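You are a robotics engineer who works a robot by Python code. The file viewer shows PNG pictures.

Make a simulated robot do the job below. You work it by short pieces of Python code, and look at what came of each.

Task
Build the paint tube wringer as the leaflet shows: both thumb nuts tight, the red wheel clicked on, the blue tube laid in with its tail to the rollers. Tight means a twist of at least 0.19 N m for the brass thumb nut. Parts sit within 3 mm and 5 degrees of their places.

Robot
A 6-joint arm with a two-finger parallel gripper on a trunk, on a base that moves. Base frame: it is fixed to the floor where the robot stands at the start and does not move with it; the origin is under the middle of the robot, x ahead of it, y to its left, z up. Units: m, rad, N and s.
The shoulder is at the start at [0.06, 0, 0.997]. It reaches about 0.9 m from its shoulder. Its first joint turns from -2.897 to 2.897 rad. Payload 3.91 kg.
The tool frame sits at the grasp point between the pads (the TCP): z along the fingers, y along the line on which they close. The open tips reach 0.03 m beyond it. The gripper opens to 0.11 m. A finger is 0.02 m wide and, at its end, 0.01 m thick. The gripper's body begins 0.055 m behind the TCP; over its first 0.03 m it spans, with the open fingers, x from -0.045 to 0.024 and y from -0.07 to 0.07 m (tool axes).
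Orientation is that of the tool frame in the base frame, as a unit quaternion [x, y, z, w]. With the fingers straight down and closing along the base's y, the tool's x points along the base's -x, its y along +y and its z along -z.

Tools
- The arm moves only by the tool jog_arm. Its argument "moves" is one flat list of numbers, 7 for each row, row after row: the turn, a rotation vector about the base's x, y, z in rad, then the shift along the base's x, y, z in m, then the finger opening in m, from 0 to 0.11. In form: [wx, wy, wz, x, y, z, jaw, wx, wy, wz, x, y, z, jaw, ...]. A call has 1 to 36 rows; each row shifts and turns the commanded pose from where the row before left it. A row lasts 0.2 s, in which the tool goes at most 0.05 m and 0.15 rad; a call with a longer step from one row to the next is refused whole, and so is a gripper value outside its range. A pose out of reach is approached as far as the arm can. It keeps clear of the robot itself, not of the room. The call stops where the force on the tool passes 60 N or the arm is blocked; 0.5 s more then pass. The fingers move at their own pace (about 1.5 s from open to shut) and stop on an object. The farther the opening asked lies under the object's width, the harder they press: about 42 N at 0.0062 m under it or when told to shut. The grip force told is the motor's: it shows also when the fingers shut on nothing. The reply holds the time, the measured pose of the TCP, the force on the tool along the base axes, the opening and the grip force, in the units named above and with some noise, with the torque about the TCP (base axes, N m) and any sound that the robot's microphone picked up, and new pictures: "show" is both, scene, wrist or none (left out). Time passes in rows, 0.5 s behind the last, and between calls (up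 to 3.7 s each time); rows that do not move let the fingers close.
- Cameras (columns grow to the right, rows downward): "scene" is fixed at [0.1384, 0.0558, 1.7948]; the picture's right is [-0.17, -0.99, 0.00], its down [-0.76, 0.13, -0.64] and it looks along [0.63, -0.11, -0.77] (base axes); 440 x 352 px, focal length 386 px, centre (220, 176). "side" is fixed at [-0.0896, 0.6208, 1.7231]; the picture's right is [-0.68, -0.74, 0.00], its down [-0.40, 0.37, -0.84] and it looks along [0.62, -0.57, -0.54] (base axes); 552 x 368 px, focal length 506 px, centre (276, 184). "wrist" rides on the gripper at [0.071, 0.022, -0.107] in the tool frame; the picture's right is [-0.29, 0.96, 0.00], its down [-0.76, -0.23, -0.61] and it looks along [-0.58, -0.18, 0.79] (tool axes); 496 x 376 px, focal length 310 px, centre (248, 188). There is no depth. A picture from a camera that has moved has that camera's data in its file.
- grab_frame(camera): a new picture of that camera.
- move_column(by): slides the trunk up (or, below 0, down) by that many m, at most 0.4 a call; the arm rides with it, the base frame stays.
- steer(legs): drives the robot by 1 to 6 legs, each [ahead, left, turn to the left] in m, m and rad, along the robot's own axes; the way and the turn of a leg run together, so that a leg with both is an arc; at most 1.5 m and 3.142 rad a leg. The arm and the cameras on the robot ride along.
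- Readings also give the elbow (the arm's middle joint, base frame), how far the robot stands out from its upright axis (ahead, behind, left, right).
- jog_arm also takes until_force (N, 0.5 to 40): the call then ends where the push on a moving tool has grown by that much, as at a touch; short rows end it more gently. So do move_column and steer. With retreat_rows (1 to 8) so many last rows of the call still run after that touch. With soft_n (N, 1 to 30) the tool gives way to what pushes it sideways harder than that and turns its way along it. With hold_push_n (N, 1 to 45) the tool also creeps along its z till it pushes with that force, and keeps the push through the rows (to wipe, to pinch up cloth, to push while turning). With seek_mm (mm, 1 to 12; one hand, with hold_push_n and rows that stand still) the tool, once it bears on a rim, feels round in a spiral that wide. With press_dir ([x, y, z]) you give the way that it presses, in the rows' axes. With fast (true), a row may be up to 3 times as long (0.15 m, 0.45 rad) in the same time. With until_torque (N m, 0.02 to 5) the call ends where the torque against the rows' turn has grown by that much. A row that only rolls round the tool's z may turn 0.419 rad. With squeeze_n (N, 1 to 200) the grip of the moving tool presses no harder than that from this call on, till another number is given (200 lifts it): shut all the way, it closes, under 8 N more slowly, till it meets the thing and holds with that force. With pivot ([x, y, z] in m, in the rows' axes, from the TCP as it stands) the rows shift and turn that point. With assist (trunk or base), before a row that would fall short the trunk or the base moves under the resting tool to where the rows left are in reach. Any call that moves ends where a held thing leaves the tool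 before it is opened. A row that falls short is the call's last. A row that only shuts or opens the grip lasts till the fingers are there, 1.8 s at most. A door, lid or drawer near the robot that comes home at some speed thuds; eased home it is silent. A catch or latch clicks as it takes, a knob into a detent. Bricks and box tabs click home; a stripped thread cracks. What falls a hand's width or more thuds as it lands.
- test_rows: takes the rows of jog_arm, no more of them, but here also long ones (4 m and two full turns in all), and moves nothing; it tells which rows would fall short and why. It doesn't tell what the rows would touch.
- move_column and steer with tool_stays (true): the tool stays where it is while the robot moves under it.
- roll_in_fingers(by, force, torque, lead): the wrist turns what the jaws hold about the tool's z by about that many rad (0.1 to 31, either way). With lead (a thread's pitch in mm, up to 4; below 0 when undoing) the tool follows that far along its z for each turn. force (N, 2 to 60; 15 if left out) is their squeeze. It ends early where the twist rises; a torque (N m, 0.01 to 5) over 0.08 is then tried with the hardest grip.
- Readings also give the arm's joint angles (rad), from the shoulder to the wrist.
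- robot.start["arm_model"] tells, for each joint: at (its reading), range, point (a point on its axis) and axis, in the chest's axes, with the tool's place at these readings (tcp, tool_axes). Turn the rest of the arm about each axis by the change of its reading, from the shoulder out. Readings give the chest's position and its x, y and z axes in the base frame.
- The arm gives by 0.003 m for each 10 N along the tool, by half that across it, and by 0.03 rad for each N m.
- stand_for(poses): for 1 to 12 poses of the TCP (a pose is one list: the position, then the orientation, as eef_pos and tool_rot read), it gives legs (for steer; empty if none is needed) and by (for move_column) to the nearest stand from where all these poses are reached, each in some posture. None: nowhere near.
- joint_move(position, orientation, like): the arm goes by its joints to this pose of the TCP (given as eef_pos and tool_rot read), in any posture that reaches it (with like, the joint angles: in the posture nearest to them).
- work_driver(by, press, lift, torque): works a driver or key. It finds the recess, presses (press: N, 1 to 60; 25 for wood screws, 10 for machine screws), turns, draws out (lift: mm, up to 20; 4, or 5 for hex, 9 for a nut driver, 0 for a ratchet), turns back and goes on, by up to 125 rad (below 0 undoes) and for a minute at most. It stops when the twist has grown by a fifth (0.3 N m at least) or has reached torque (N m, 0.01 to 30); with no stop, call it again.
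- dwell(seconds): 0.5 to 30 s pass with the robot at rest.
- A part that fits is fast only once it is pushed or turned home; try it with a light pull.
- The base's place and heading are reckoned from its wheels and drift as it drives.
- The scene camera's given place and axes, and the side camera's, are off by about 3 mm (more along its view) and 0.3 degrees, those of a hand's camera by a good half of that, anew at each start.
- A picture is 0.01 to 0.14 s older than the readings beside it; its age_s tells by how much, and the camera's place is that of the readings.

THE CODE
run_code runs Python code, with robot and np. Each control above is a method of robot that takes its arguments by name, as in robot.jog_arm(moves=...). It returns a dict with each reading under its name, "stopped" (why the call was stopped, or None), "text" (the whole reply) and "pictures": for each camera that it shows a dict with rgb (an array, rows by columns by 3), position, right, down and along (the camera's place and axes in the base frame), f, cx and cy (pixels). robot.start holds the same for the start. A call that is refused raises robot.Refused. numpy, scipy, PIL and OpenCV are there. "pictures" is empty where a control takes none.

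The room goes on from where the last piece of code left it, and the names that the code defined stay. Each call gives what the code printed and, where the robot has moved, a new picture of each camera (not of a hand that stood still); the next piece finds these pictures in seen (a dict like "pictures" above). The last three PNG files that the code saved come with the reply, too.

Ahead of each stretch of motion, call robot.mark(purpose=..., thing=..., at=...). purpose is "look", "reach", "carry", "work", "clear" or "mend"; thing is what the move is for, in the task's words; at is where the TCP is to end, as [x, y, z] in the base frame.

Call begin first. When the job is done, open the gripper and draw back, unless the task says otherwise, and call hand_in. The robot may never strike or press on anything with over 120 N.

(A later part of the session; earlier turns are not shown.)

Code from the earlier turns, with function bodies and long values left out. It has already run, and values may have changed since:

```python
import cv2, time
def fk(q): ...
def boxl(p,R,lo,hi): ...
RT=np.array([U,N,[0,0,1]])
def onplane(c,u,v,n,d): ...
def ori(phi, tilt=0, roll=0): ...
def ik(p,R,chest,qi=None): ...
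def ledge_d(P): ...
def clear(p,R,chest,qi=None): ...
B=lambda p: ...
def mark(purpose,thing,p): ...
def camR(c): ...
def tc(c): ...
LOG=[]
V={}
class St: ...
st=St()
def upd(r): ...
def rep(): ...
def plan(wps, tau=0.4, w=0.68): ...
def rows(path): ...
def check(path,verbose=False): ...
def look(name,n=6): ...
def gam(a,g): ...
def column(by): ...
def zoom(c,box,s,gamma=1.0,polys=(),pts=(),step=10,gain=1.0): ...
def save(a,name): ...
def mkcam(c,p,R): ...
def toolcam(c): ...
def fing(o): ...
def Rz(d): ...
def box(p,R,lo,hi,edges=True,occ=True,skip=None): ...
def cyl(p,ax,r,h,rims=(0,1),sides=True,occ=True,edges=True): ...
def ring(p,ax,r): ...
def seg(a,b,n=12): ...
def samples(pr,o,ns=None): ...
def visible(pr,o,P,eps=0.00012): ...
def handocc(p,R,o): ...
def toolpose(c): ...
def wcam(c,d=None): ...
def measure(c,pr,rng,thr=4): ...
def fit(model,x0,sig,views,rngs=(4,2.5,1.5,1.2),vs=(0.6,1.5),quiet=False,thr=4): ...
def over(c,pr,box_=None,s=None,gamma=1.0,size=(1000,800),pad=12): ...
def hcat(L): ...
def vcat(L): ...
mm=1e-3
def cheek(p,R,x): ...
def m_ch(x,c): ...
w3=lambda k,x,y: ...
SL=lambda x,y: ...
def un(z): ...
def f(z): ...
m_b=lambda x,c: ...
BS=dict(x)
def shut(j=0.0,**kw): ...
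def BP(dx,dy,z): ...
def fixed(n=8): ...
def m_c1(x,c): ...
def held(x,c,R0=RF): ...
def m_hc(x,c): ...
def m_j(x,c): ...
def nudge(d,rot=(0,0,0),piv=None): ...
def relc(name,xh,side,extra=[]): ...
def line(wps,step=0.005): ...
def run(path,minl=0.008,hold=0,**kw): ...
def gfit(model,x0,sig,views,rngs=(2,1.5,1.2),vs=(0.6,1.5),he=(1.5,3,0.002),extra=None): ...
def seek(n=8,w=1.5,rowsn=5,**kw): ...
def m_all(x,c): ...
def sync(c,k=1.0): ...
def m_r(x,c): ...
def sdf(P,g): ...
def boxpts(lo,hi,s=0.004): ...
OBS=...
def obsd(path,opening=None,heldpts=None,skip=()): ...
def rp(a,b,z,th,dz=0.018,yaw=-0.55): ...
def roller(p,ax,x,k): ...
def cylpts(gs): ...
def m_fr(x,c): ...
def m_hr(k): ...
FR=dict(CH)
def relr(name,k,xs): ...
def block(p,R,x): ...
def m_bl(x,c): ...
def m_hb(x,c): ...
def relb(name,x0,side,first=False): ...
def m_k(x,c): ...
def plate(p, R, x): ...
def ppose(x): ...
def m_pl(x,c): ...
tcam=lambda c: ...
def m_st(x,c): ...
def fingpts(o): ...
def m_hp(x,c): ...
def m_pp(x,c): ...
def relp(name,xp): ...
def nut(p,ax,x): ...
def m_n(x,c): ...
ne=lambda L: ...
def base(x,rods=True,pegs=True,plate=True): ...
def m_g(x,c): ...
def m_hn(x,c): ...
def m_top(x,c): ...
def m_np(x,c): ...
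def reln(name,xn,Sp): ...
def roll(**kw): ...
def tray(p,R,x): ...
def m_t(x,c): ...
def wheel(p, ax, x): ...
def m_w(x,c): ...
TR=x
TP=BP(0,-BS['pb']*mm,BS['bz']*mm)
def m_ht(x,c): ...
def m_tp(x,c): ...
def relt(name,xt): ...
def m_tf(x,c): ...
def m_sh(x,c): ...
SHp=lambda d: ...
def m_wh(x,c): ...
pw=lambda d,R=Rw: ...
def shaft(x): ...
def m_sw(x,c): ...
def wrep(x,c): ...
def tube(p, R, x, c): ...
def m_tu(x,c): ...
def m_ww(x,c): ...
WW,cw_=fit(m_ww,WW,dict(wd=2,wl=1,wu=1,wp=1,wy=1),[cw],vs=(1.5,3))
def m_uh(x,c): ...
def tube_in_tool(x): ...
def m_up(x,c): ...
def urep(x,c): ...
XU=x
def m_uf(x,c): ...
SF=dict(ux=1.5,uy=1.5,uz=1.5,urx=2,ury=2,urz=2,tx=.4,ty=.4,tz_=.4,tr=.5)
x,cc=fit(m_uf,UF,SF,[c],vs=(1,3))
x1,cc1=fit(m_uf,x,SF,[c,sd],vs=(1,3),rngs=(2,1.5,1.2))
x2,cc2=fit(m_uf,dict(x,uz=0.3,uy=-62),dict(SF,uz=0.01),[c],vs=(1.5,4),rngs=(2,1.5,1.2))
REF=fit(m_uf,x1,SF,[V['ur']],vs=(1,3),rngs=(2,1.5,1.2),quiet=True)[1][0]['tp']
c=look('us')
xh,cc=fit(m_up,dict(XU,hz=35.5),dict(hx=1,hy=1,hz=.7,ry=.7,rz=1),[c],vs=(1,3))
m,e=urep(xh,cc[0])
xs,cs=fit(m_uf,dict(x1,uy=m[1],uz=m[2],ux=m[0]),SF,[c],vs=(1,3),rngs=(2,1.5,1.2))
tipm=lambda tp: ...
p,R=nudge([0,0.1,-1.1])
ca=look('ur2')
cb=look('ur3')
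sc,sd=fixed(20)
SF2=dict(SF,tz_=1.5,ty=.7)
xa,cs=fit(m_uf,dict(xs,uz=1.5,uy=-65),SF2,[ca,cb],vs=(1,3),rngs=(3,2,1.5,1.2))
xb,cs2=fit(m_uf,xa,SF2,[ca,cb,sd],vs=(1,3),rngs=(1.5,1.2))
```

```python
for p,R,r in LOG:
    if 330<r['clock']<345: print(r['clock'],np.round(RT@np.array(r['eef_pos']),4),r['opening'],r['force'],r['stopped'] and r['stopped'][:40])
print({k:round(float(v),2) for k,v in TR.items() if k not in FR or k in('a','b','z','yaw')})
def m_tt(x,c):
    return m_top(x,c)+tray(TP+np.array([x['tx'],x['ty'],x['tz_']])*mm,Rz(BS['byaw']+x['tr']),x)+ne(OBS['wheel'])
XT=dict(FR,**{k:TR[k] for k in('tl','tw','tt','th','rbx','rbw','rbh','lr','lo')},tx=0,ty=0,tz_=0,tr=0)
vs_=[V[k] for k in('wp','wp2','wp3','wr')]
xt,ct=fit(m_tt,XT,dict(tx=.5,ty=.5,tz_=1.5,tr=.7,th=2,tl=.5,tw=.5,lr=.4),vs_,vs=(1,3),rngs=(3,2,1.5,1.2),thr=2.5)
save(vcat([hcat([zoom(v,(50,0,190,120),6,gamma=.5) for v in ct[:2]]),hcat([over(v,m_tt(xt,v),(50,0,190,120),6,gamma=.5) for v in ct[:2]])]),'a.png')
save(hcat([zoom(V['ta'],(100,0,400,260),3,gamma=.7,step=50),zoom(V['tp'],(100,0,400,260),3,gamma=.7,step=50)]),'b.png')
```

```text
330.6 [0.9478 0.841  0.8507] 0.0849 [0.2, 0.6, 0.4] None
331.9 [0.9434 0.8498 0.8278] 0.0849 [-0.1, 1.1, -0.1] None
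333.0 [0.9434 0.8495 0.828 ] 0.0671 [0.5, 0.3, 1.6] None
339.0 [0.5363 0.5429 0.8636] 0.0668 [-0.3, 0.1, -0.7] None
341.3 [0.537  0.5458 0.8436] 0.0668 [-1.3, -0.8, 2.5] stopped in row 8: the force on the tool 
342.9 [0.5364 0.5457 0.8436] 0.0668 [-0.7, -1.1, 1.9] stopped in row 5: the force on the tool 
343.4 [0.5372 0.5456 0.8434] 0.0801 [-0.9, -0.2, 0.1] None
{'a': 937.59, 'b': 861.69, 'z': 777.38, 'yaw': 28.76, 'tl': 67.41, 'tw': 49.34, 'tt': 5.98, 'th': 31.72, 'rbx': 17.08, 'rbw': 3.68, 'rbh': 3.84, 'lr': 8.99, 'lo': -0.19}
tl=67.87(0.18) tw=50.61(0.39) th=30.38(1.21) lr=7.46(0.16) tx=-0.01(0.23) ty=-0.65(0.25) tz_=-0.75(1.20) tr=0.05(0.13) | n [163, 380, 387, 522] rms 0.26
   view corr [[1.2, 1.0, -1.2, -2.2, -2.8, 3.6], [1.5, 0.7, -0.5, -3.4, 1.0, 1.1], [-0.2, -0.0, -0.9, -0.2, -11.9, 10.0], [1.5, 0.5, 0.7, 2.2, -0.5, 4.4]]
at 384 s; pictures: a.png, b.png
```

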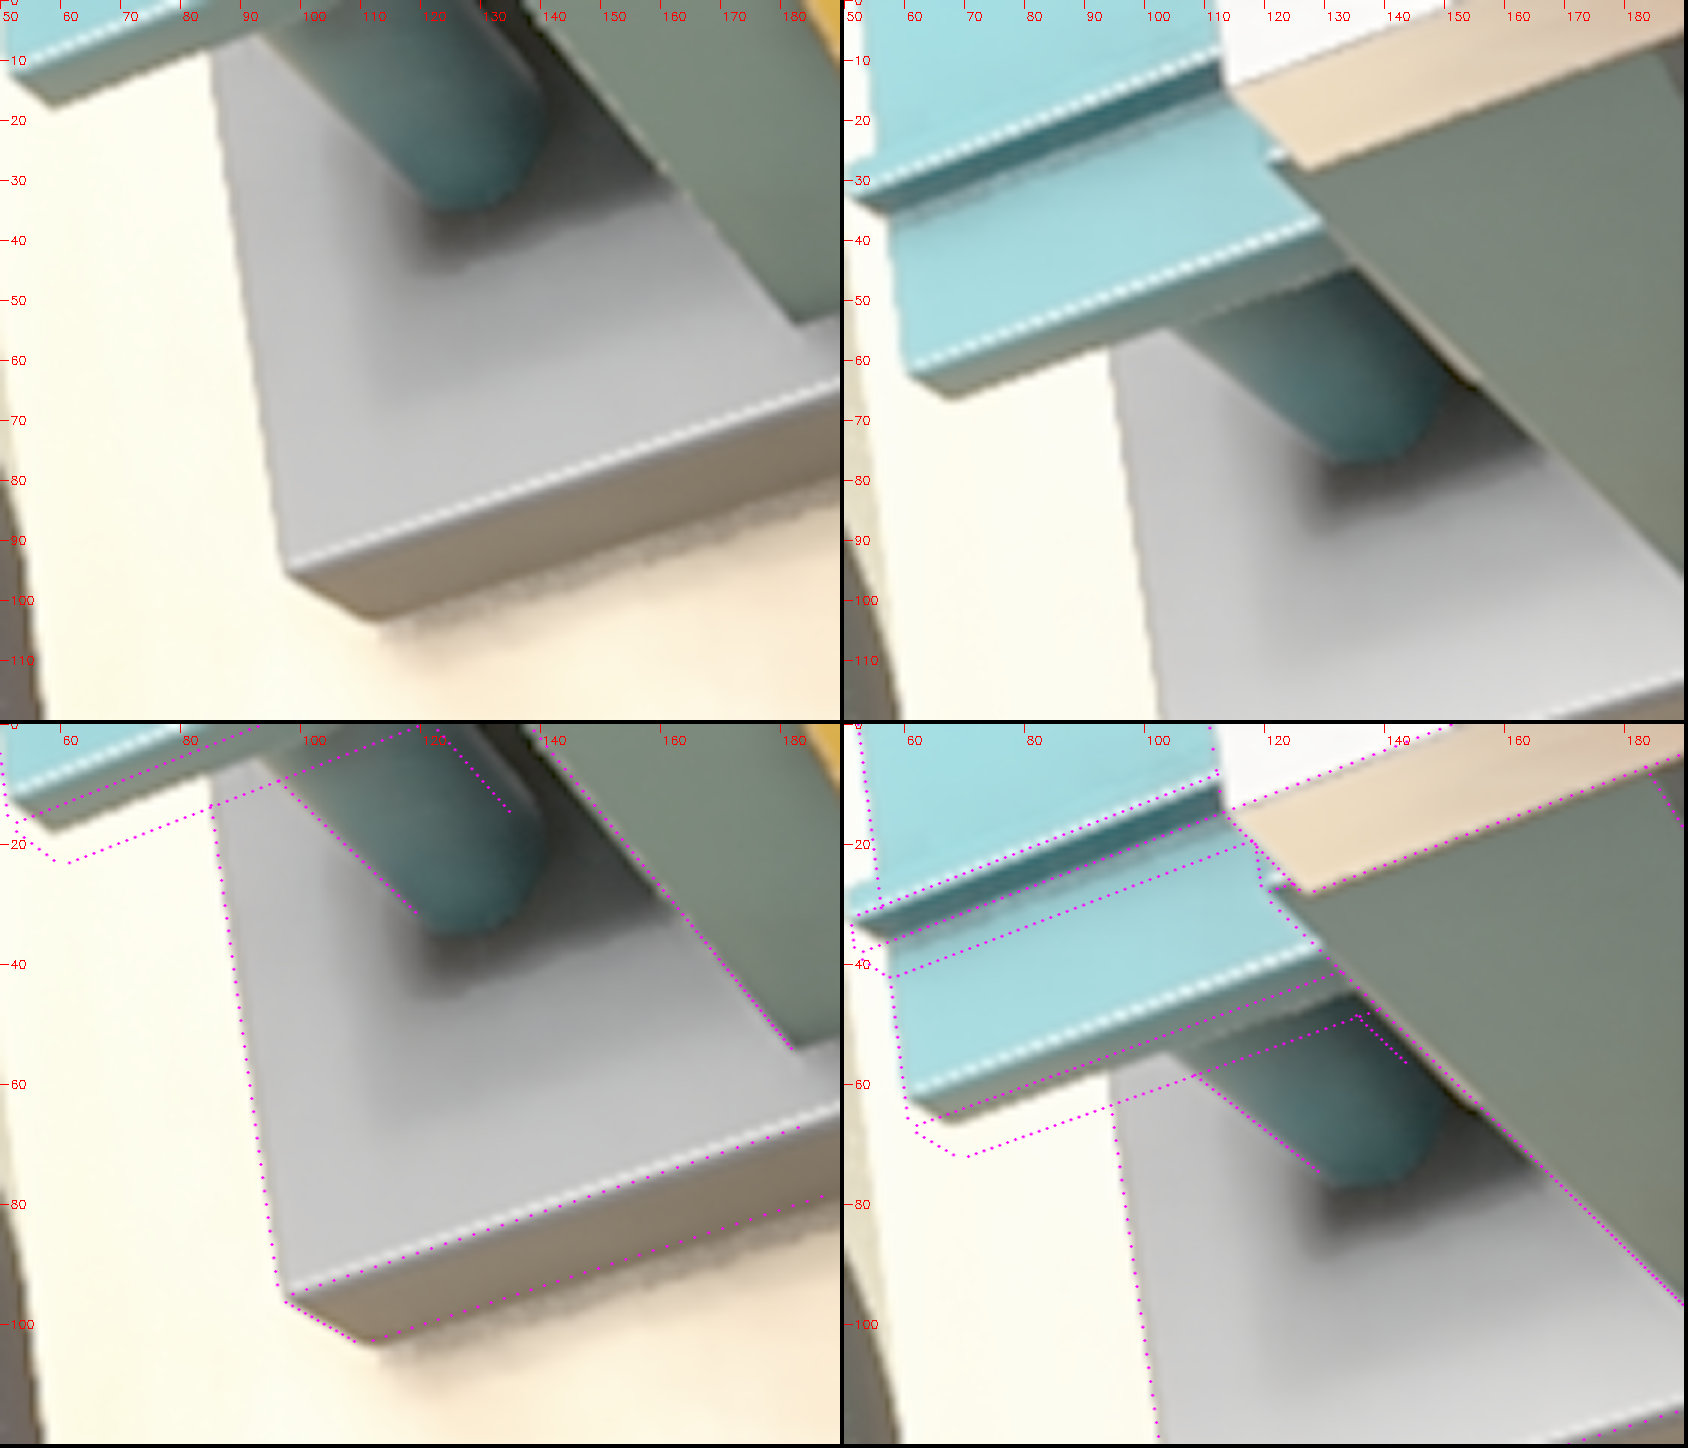

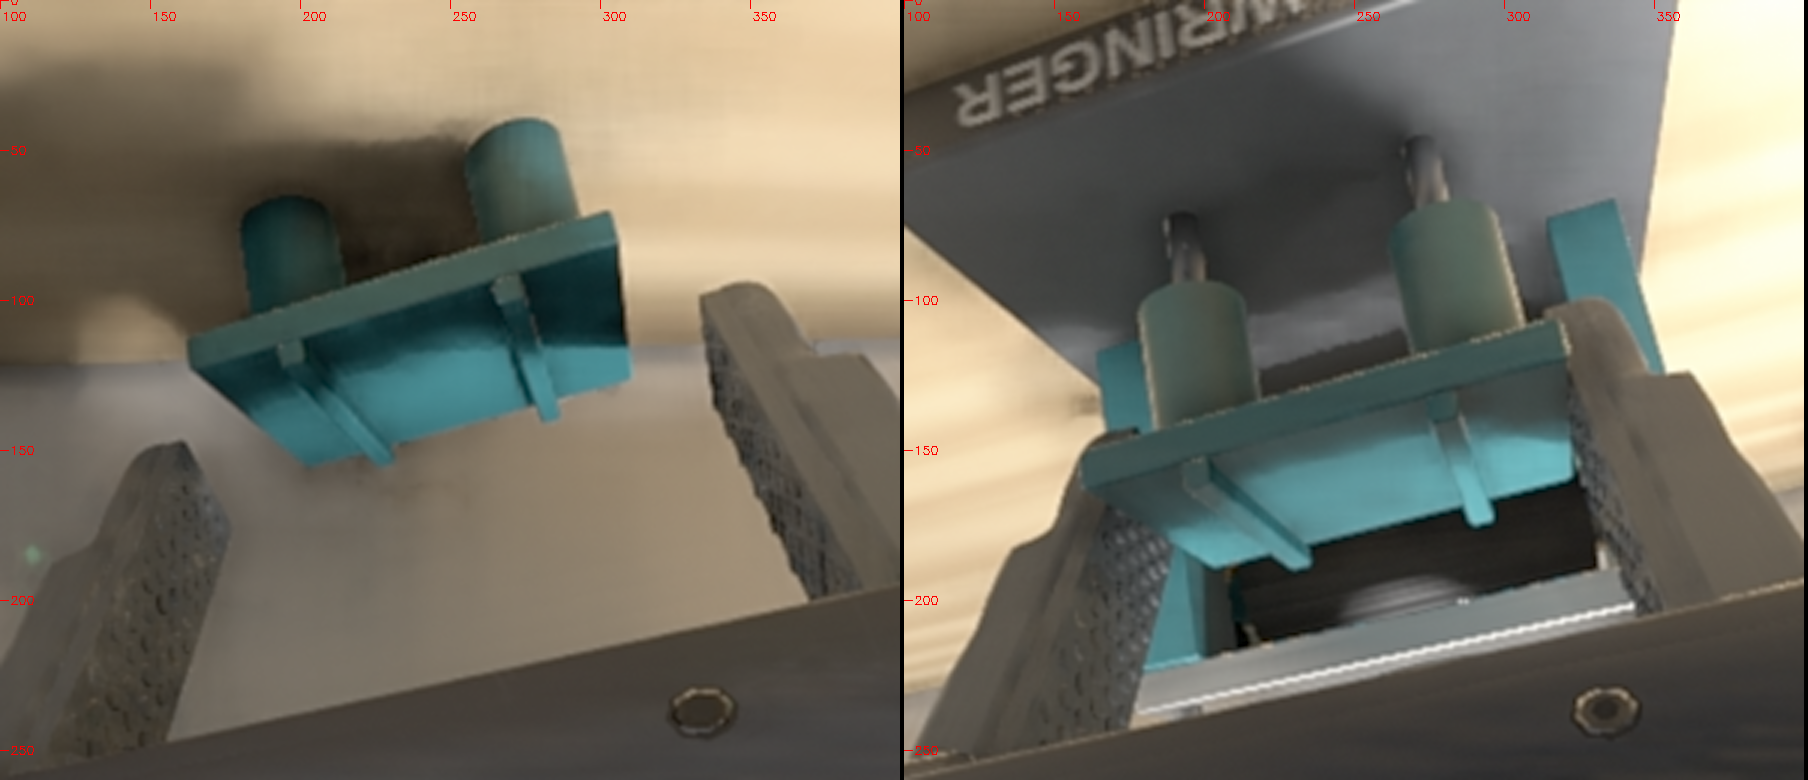

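```python
xt,ct=fit(m_tt,dict(XT,tz_=1.2,th=32.2),dict(tx=.5,ty=.5,tz_=1.5,tr=.7,th=2,tl=.5,tw=.5,lr=.2),vs_,vs=(1,3),rngs=(2.5,2,1.5,1.2),thr=2.5)
v3=[V['tp2'],V['tp3']]
xt3,ct3=fit(m_tt,dict(XT,tz_=1.0),dict(tx=.5,ty=.5,tz_=1.5,tr=.7,th=2,tl=.5,tw=.5,lr=.2),v3[1:],vs=(1,3),rngs=(3,2,1.5,1.2),thr=2.5)
xt4,ct4=fit(m_tt,xt,dict(tx=.5,ty=.5,tz_=1.5,tr=.7,th=2,tl=.5,tw=.5,lr=.2),vs_+v3[1:],vs=(1,3),rngs=(2.5,2,1.5,1.2),thr=2.5)
save(hcat([over(v,m_tt(xt,v),(50,0,190,120),6,gamma=.5) for v in ct[:2]]),'a.png')
save(hcat([zoom(V['tp3'],(130,30,370,230),4,gamma=.6),over(ct3[0],m_tt(xt3,ct3[0]),(130,30,370,230),4,gamma=.6)]),'b.png')
```

```text
tl=67.68(0.12) tw=48.43(0.20) th=32.71(0.40) lr=8.43(0.06) tx=-0.07(0.22) ty=0.38(0.16) tz_=-0.30(0.48) tr=-0.12(0.11) | n [194, 446, 344, 580] rms 0.25
   view corr [[1.1, 1.0, -1.4, -1.8, -2.2, 4.6], [1.7, 1.0, -0.2, -1.8, -0.9, 4.8], [-0.7, -0.4, -0.8, 1.1, 0.6, -2.2], [1.3, 0.5, 0.5, 1.6, -3.4, 4.9]]
tl=67.29(0.15) tw=48.52(0.25) th=31.39(0.22) lr=9.14(0.06) tx=-0.43(0.08) ty=-0.13(0.21) tz_=1.52(0.25) tr=0.46(0.12) | n [657] rms 0.22
   view corr [[0.5, -1.1, 0.5, -0.5, 2.4, 3.3]]
tl=67.69(0.09) tw=48.65(0.17) th=32.82(1.20) lr=8.43(0.05) tx=-0.18(0.06) ty=0.53(0.08) tz_=-0.27(1.20) tr=0.19(0.09) | n [178, 378, 344, 566, 627] rms 0.25
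   view corr [[1.1, 1.0, -1.3, -2.8, -2.7, 3.6], [1.6, 0.4, 0.0, -4.2, 0.1, -3.6], [-0.8, -0.4, -0.8, 1.2, 1.7, -2.6], [1.4, 0.5, 0.6, 2.3, -1.4, 3.5], [0.6, -1.0, 0.4, -1.2, 4.0, 3.4]]
at 384 s; pictures: a.png, b.png
```

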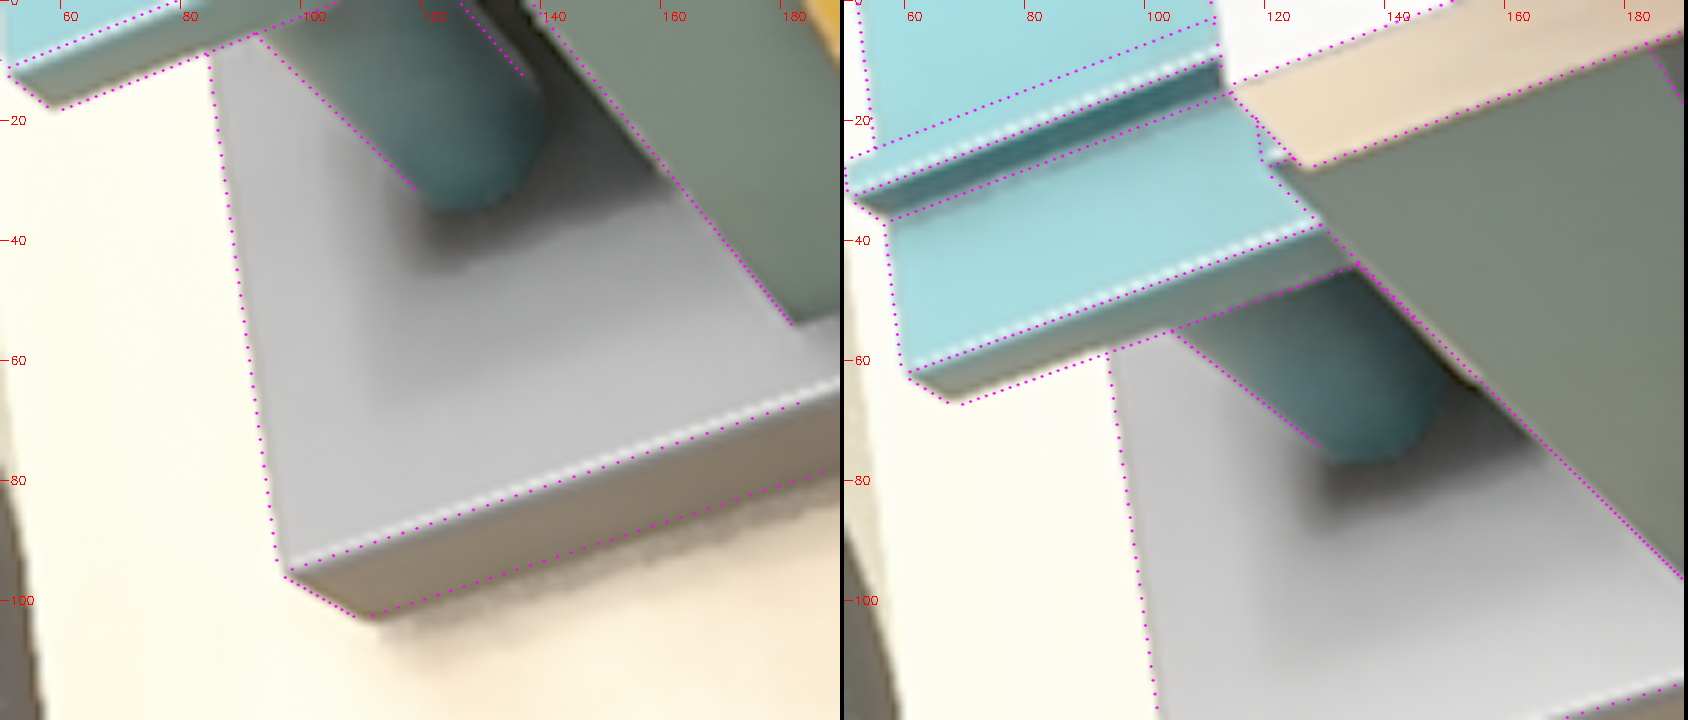

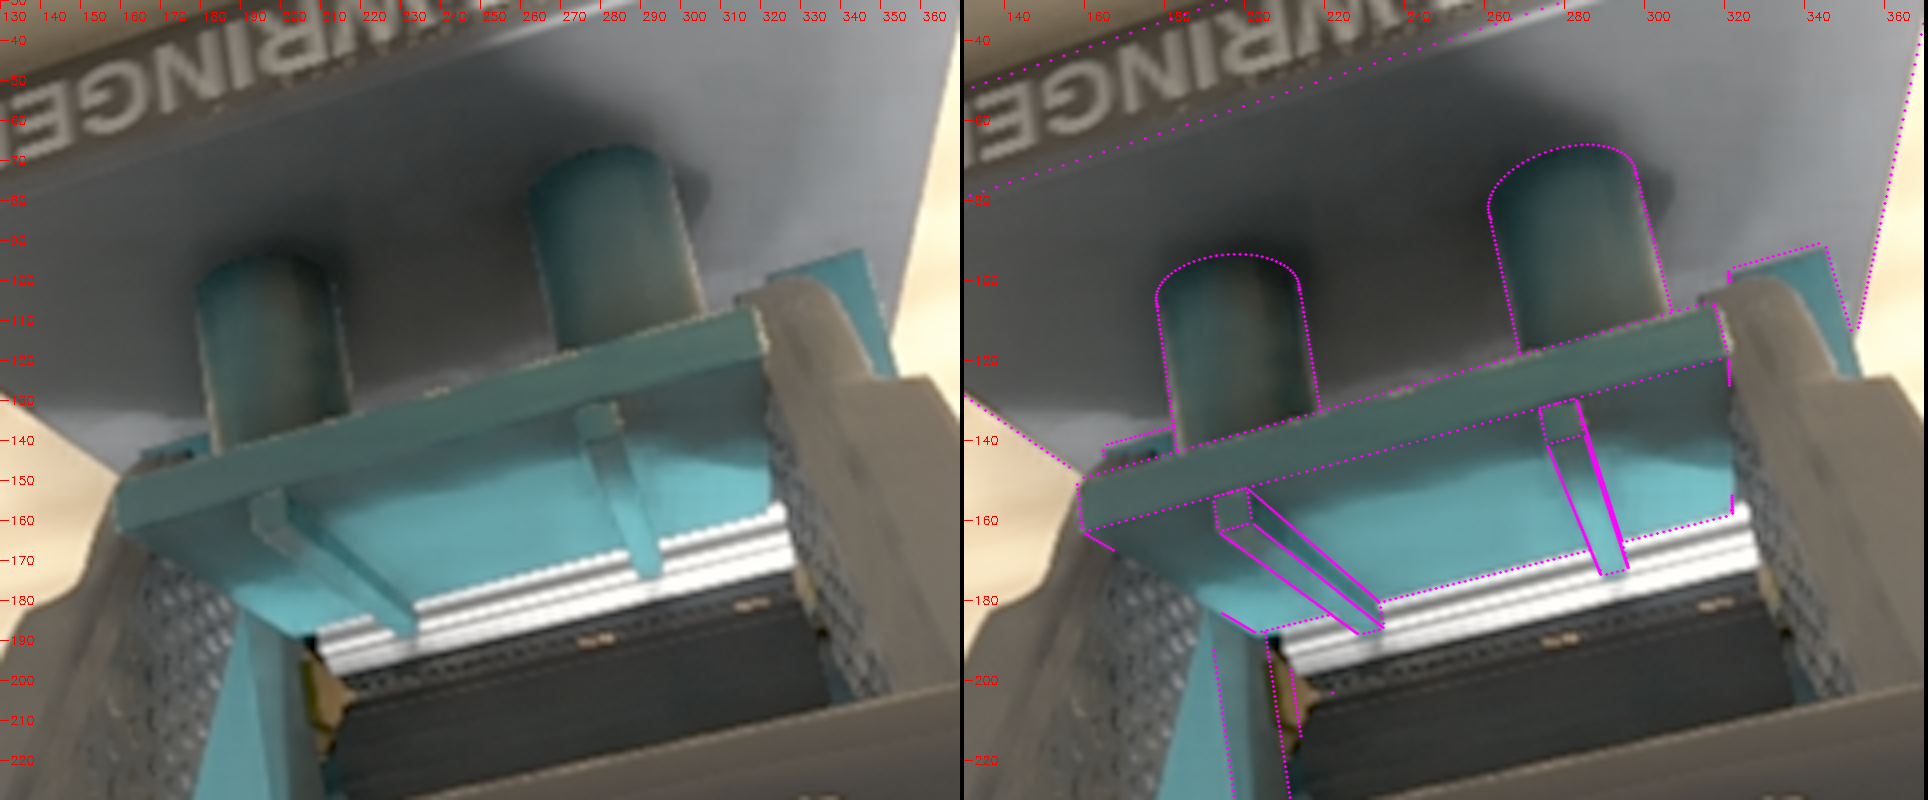

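```python
e_=np.array([0.58,0.47,1.0])
path=plan([(e_,None,0.09,0.12)]);t=robot.test_rows(moves=rows(path))['text'];print(t);d=obsd(path)
assert t.startswith('every') and d>0.01
mark('clear','blue tube',e_)
run(path,squeeze_n=200);cf=look('fin');sc,sd=fixed(20)
xf,cs=fit(m_uf,dict(xa,uz=1.5,tz_=1,uy=-65),dict(SF2,uz=.5,tz_=.5),[cb,cf,sc,sd],vs=(1,3),rngs=(2,1.5,1.2))
s0=robot.start['pictures']
up=lambda a,s:cv2.resize(np.asarray(a).clip(0,255).astype(np.uint8),None,fx=s,fy=s,interpolation=cv2.INTER_CUBIC)
save(hcat([up(s0['scene']['rgb'],2),up(sc['rgb'],2)]),'a.png')
save(hcat([zoom(cf,(170,60,350,230),4,gamma=.8,step=50),zoom(sc,(195,160,275,245),8,gamma=.7,step=50),zoom(sd,(215,185,290,265),8,gamma=.7,step=50)]),'b.png')
if 'side' in s0: save(hcat([up(s0['side']['rgb'],1.7),up(sd['rgb'],1.7)]),'c.png')
```

```text
every row is in reach
{}
rows 8 ikerr 0.0000 ledge 0.143 body 0.184 wall 0.351 tip 0.0990 q [ 0.06 -0.2   0.    1.73  0.    1.61 -0.11]
t 385.7 stop: None | p [0.5794 0.4692 1.0007] d(mm) [-0.6 -0.8  0.7] dR(mrad) [ 1.1 -2.9 -0.9] F [ 0.7 -0.  -0.7] M [-0.   -0.02  0.01] open 0.0907 grip 0.0 chest z 0.869
   > joints allow a turn about the tool's z of: [2.967, -2.793]
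fin cam in cmd frame [ 0.0709  0.0217 -0.1074] in read frame [ 0.0701  0.0207 -0.1068] [-0.2915  0.9565  0.0022 -0.7582 -0.2297 -0.6103 -0.5833 -0.1796  0.7922]
ux=-0.18(0.11) uy=-65.03(0.18) uz=2.02(0.28) urx=1.25(0.68) ury=-0.24(0.20) urz=0.25(0.15) tx=0.19(0.08) ty=-0.37(0.12) tz_=1.71(0.20) tr=0.33(0.09) | n [699, 675, 330, 282] rms 0.24
   view corr [[0.4, 0.7, 0.0, -4.9, -0.2, 0.1], [-0.7, 0.2, 0.1, 0.3, 0.8, -0.5], [1.7, 0.9, -2.9, -0.1, 0.4, 1.2], [-1.1, 2.1, -0.4, -0.6, -0.3, -2.1]]
at 386 s; pictures: scene, wrist, side, a.png, b.png, c.png
```

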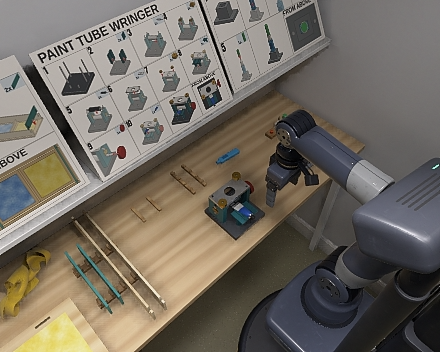

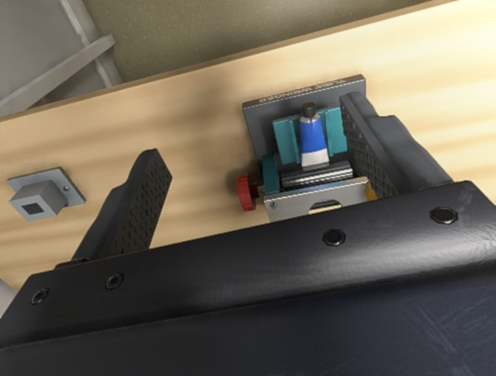

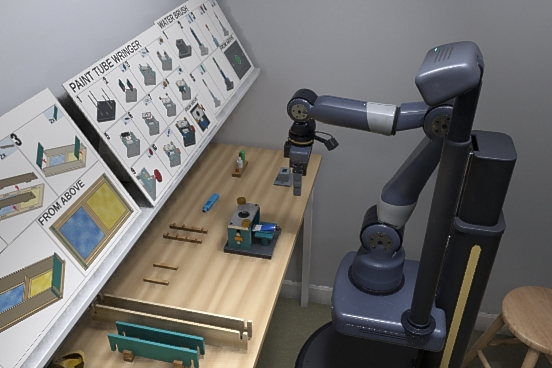

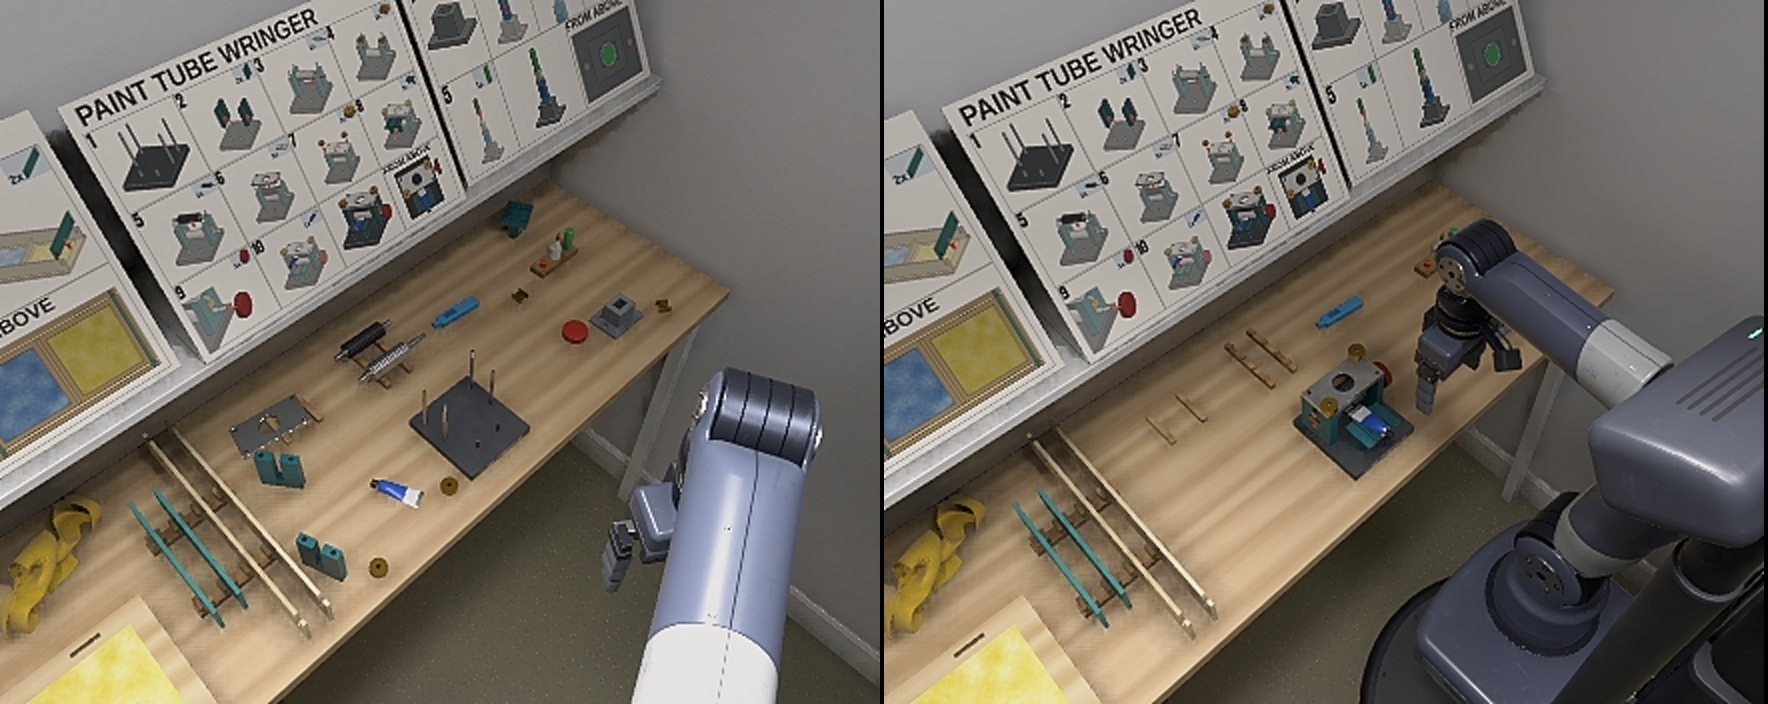

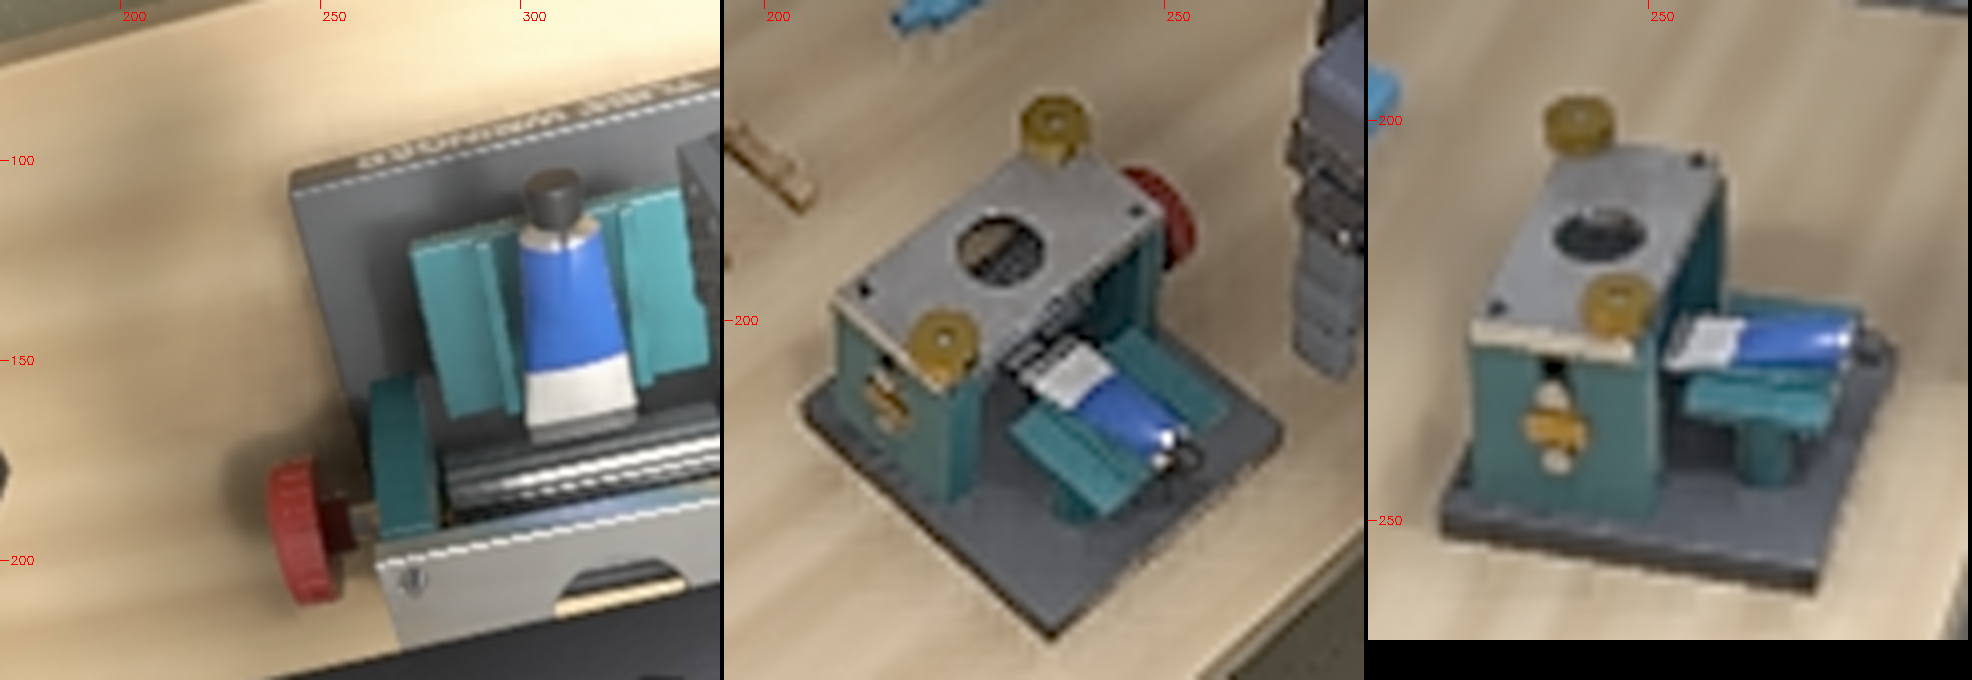

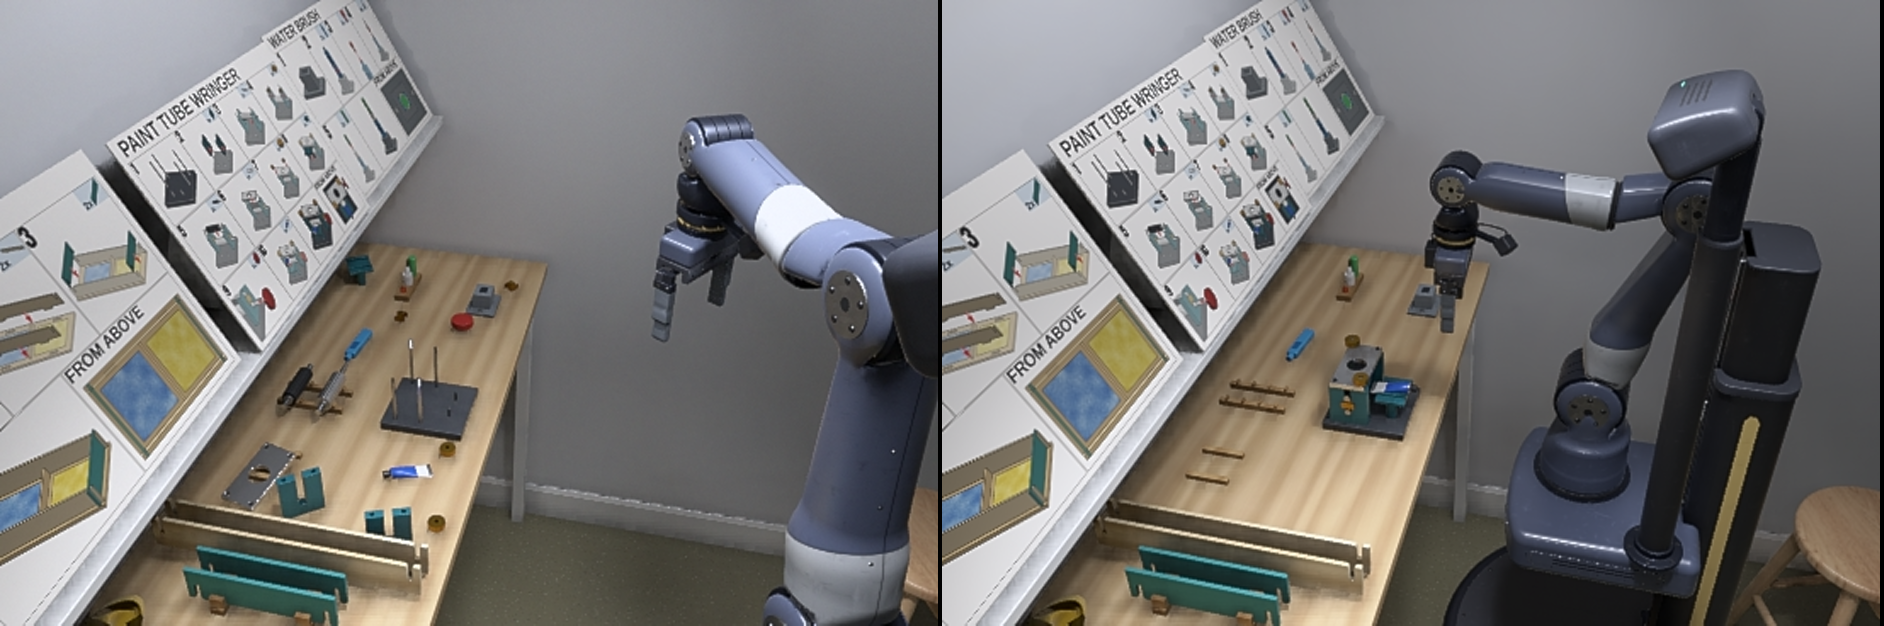

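```python
xw,cs=fit(m_ww,dict(WW,wd=89,wl=0,wu=0),dict(wd=2,wl=1,wu=1,wp=1,wy=1,dr=.3),[V['wr'],cf],vs=(1.5,3),rngs=(2.5,1.5,1.2))
print('hub face',xw['wd']-xw['dh']-xw['uh'])
save(over(cs[1],m_ww(xw,cs[1]),(220,150,300,225),10,gamma=.7),'a.png')
```

```text
dr=21.96(0.10) wd=89.22(0.11) wl=0.33(0.11) wu=0.08(0.31) wp=-1.25(0.26) wy=0.02(0.26) | n [445, 407] rms 0.27
   view corr [[0.8, 0.4, -0.2, -1.1, -4.4, 6.0], [-1.0, -0.2, 0.5, 2.0, -0.4, -0.3]]
hub face 68.876182510932
at 386 s; pictures: a.png
```

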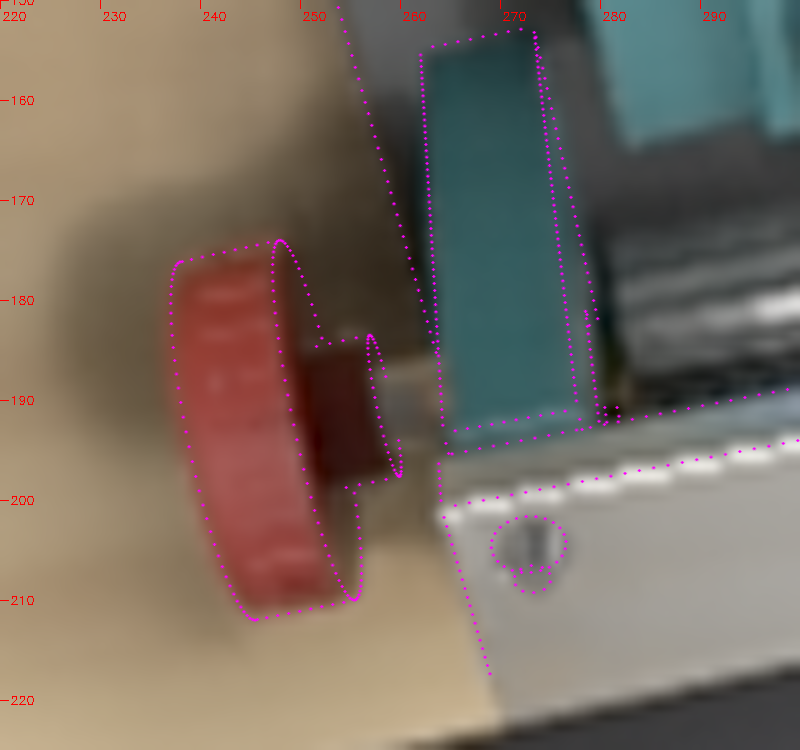

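Request:
hand_in()

```text
Handed in.
```

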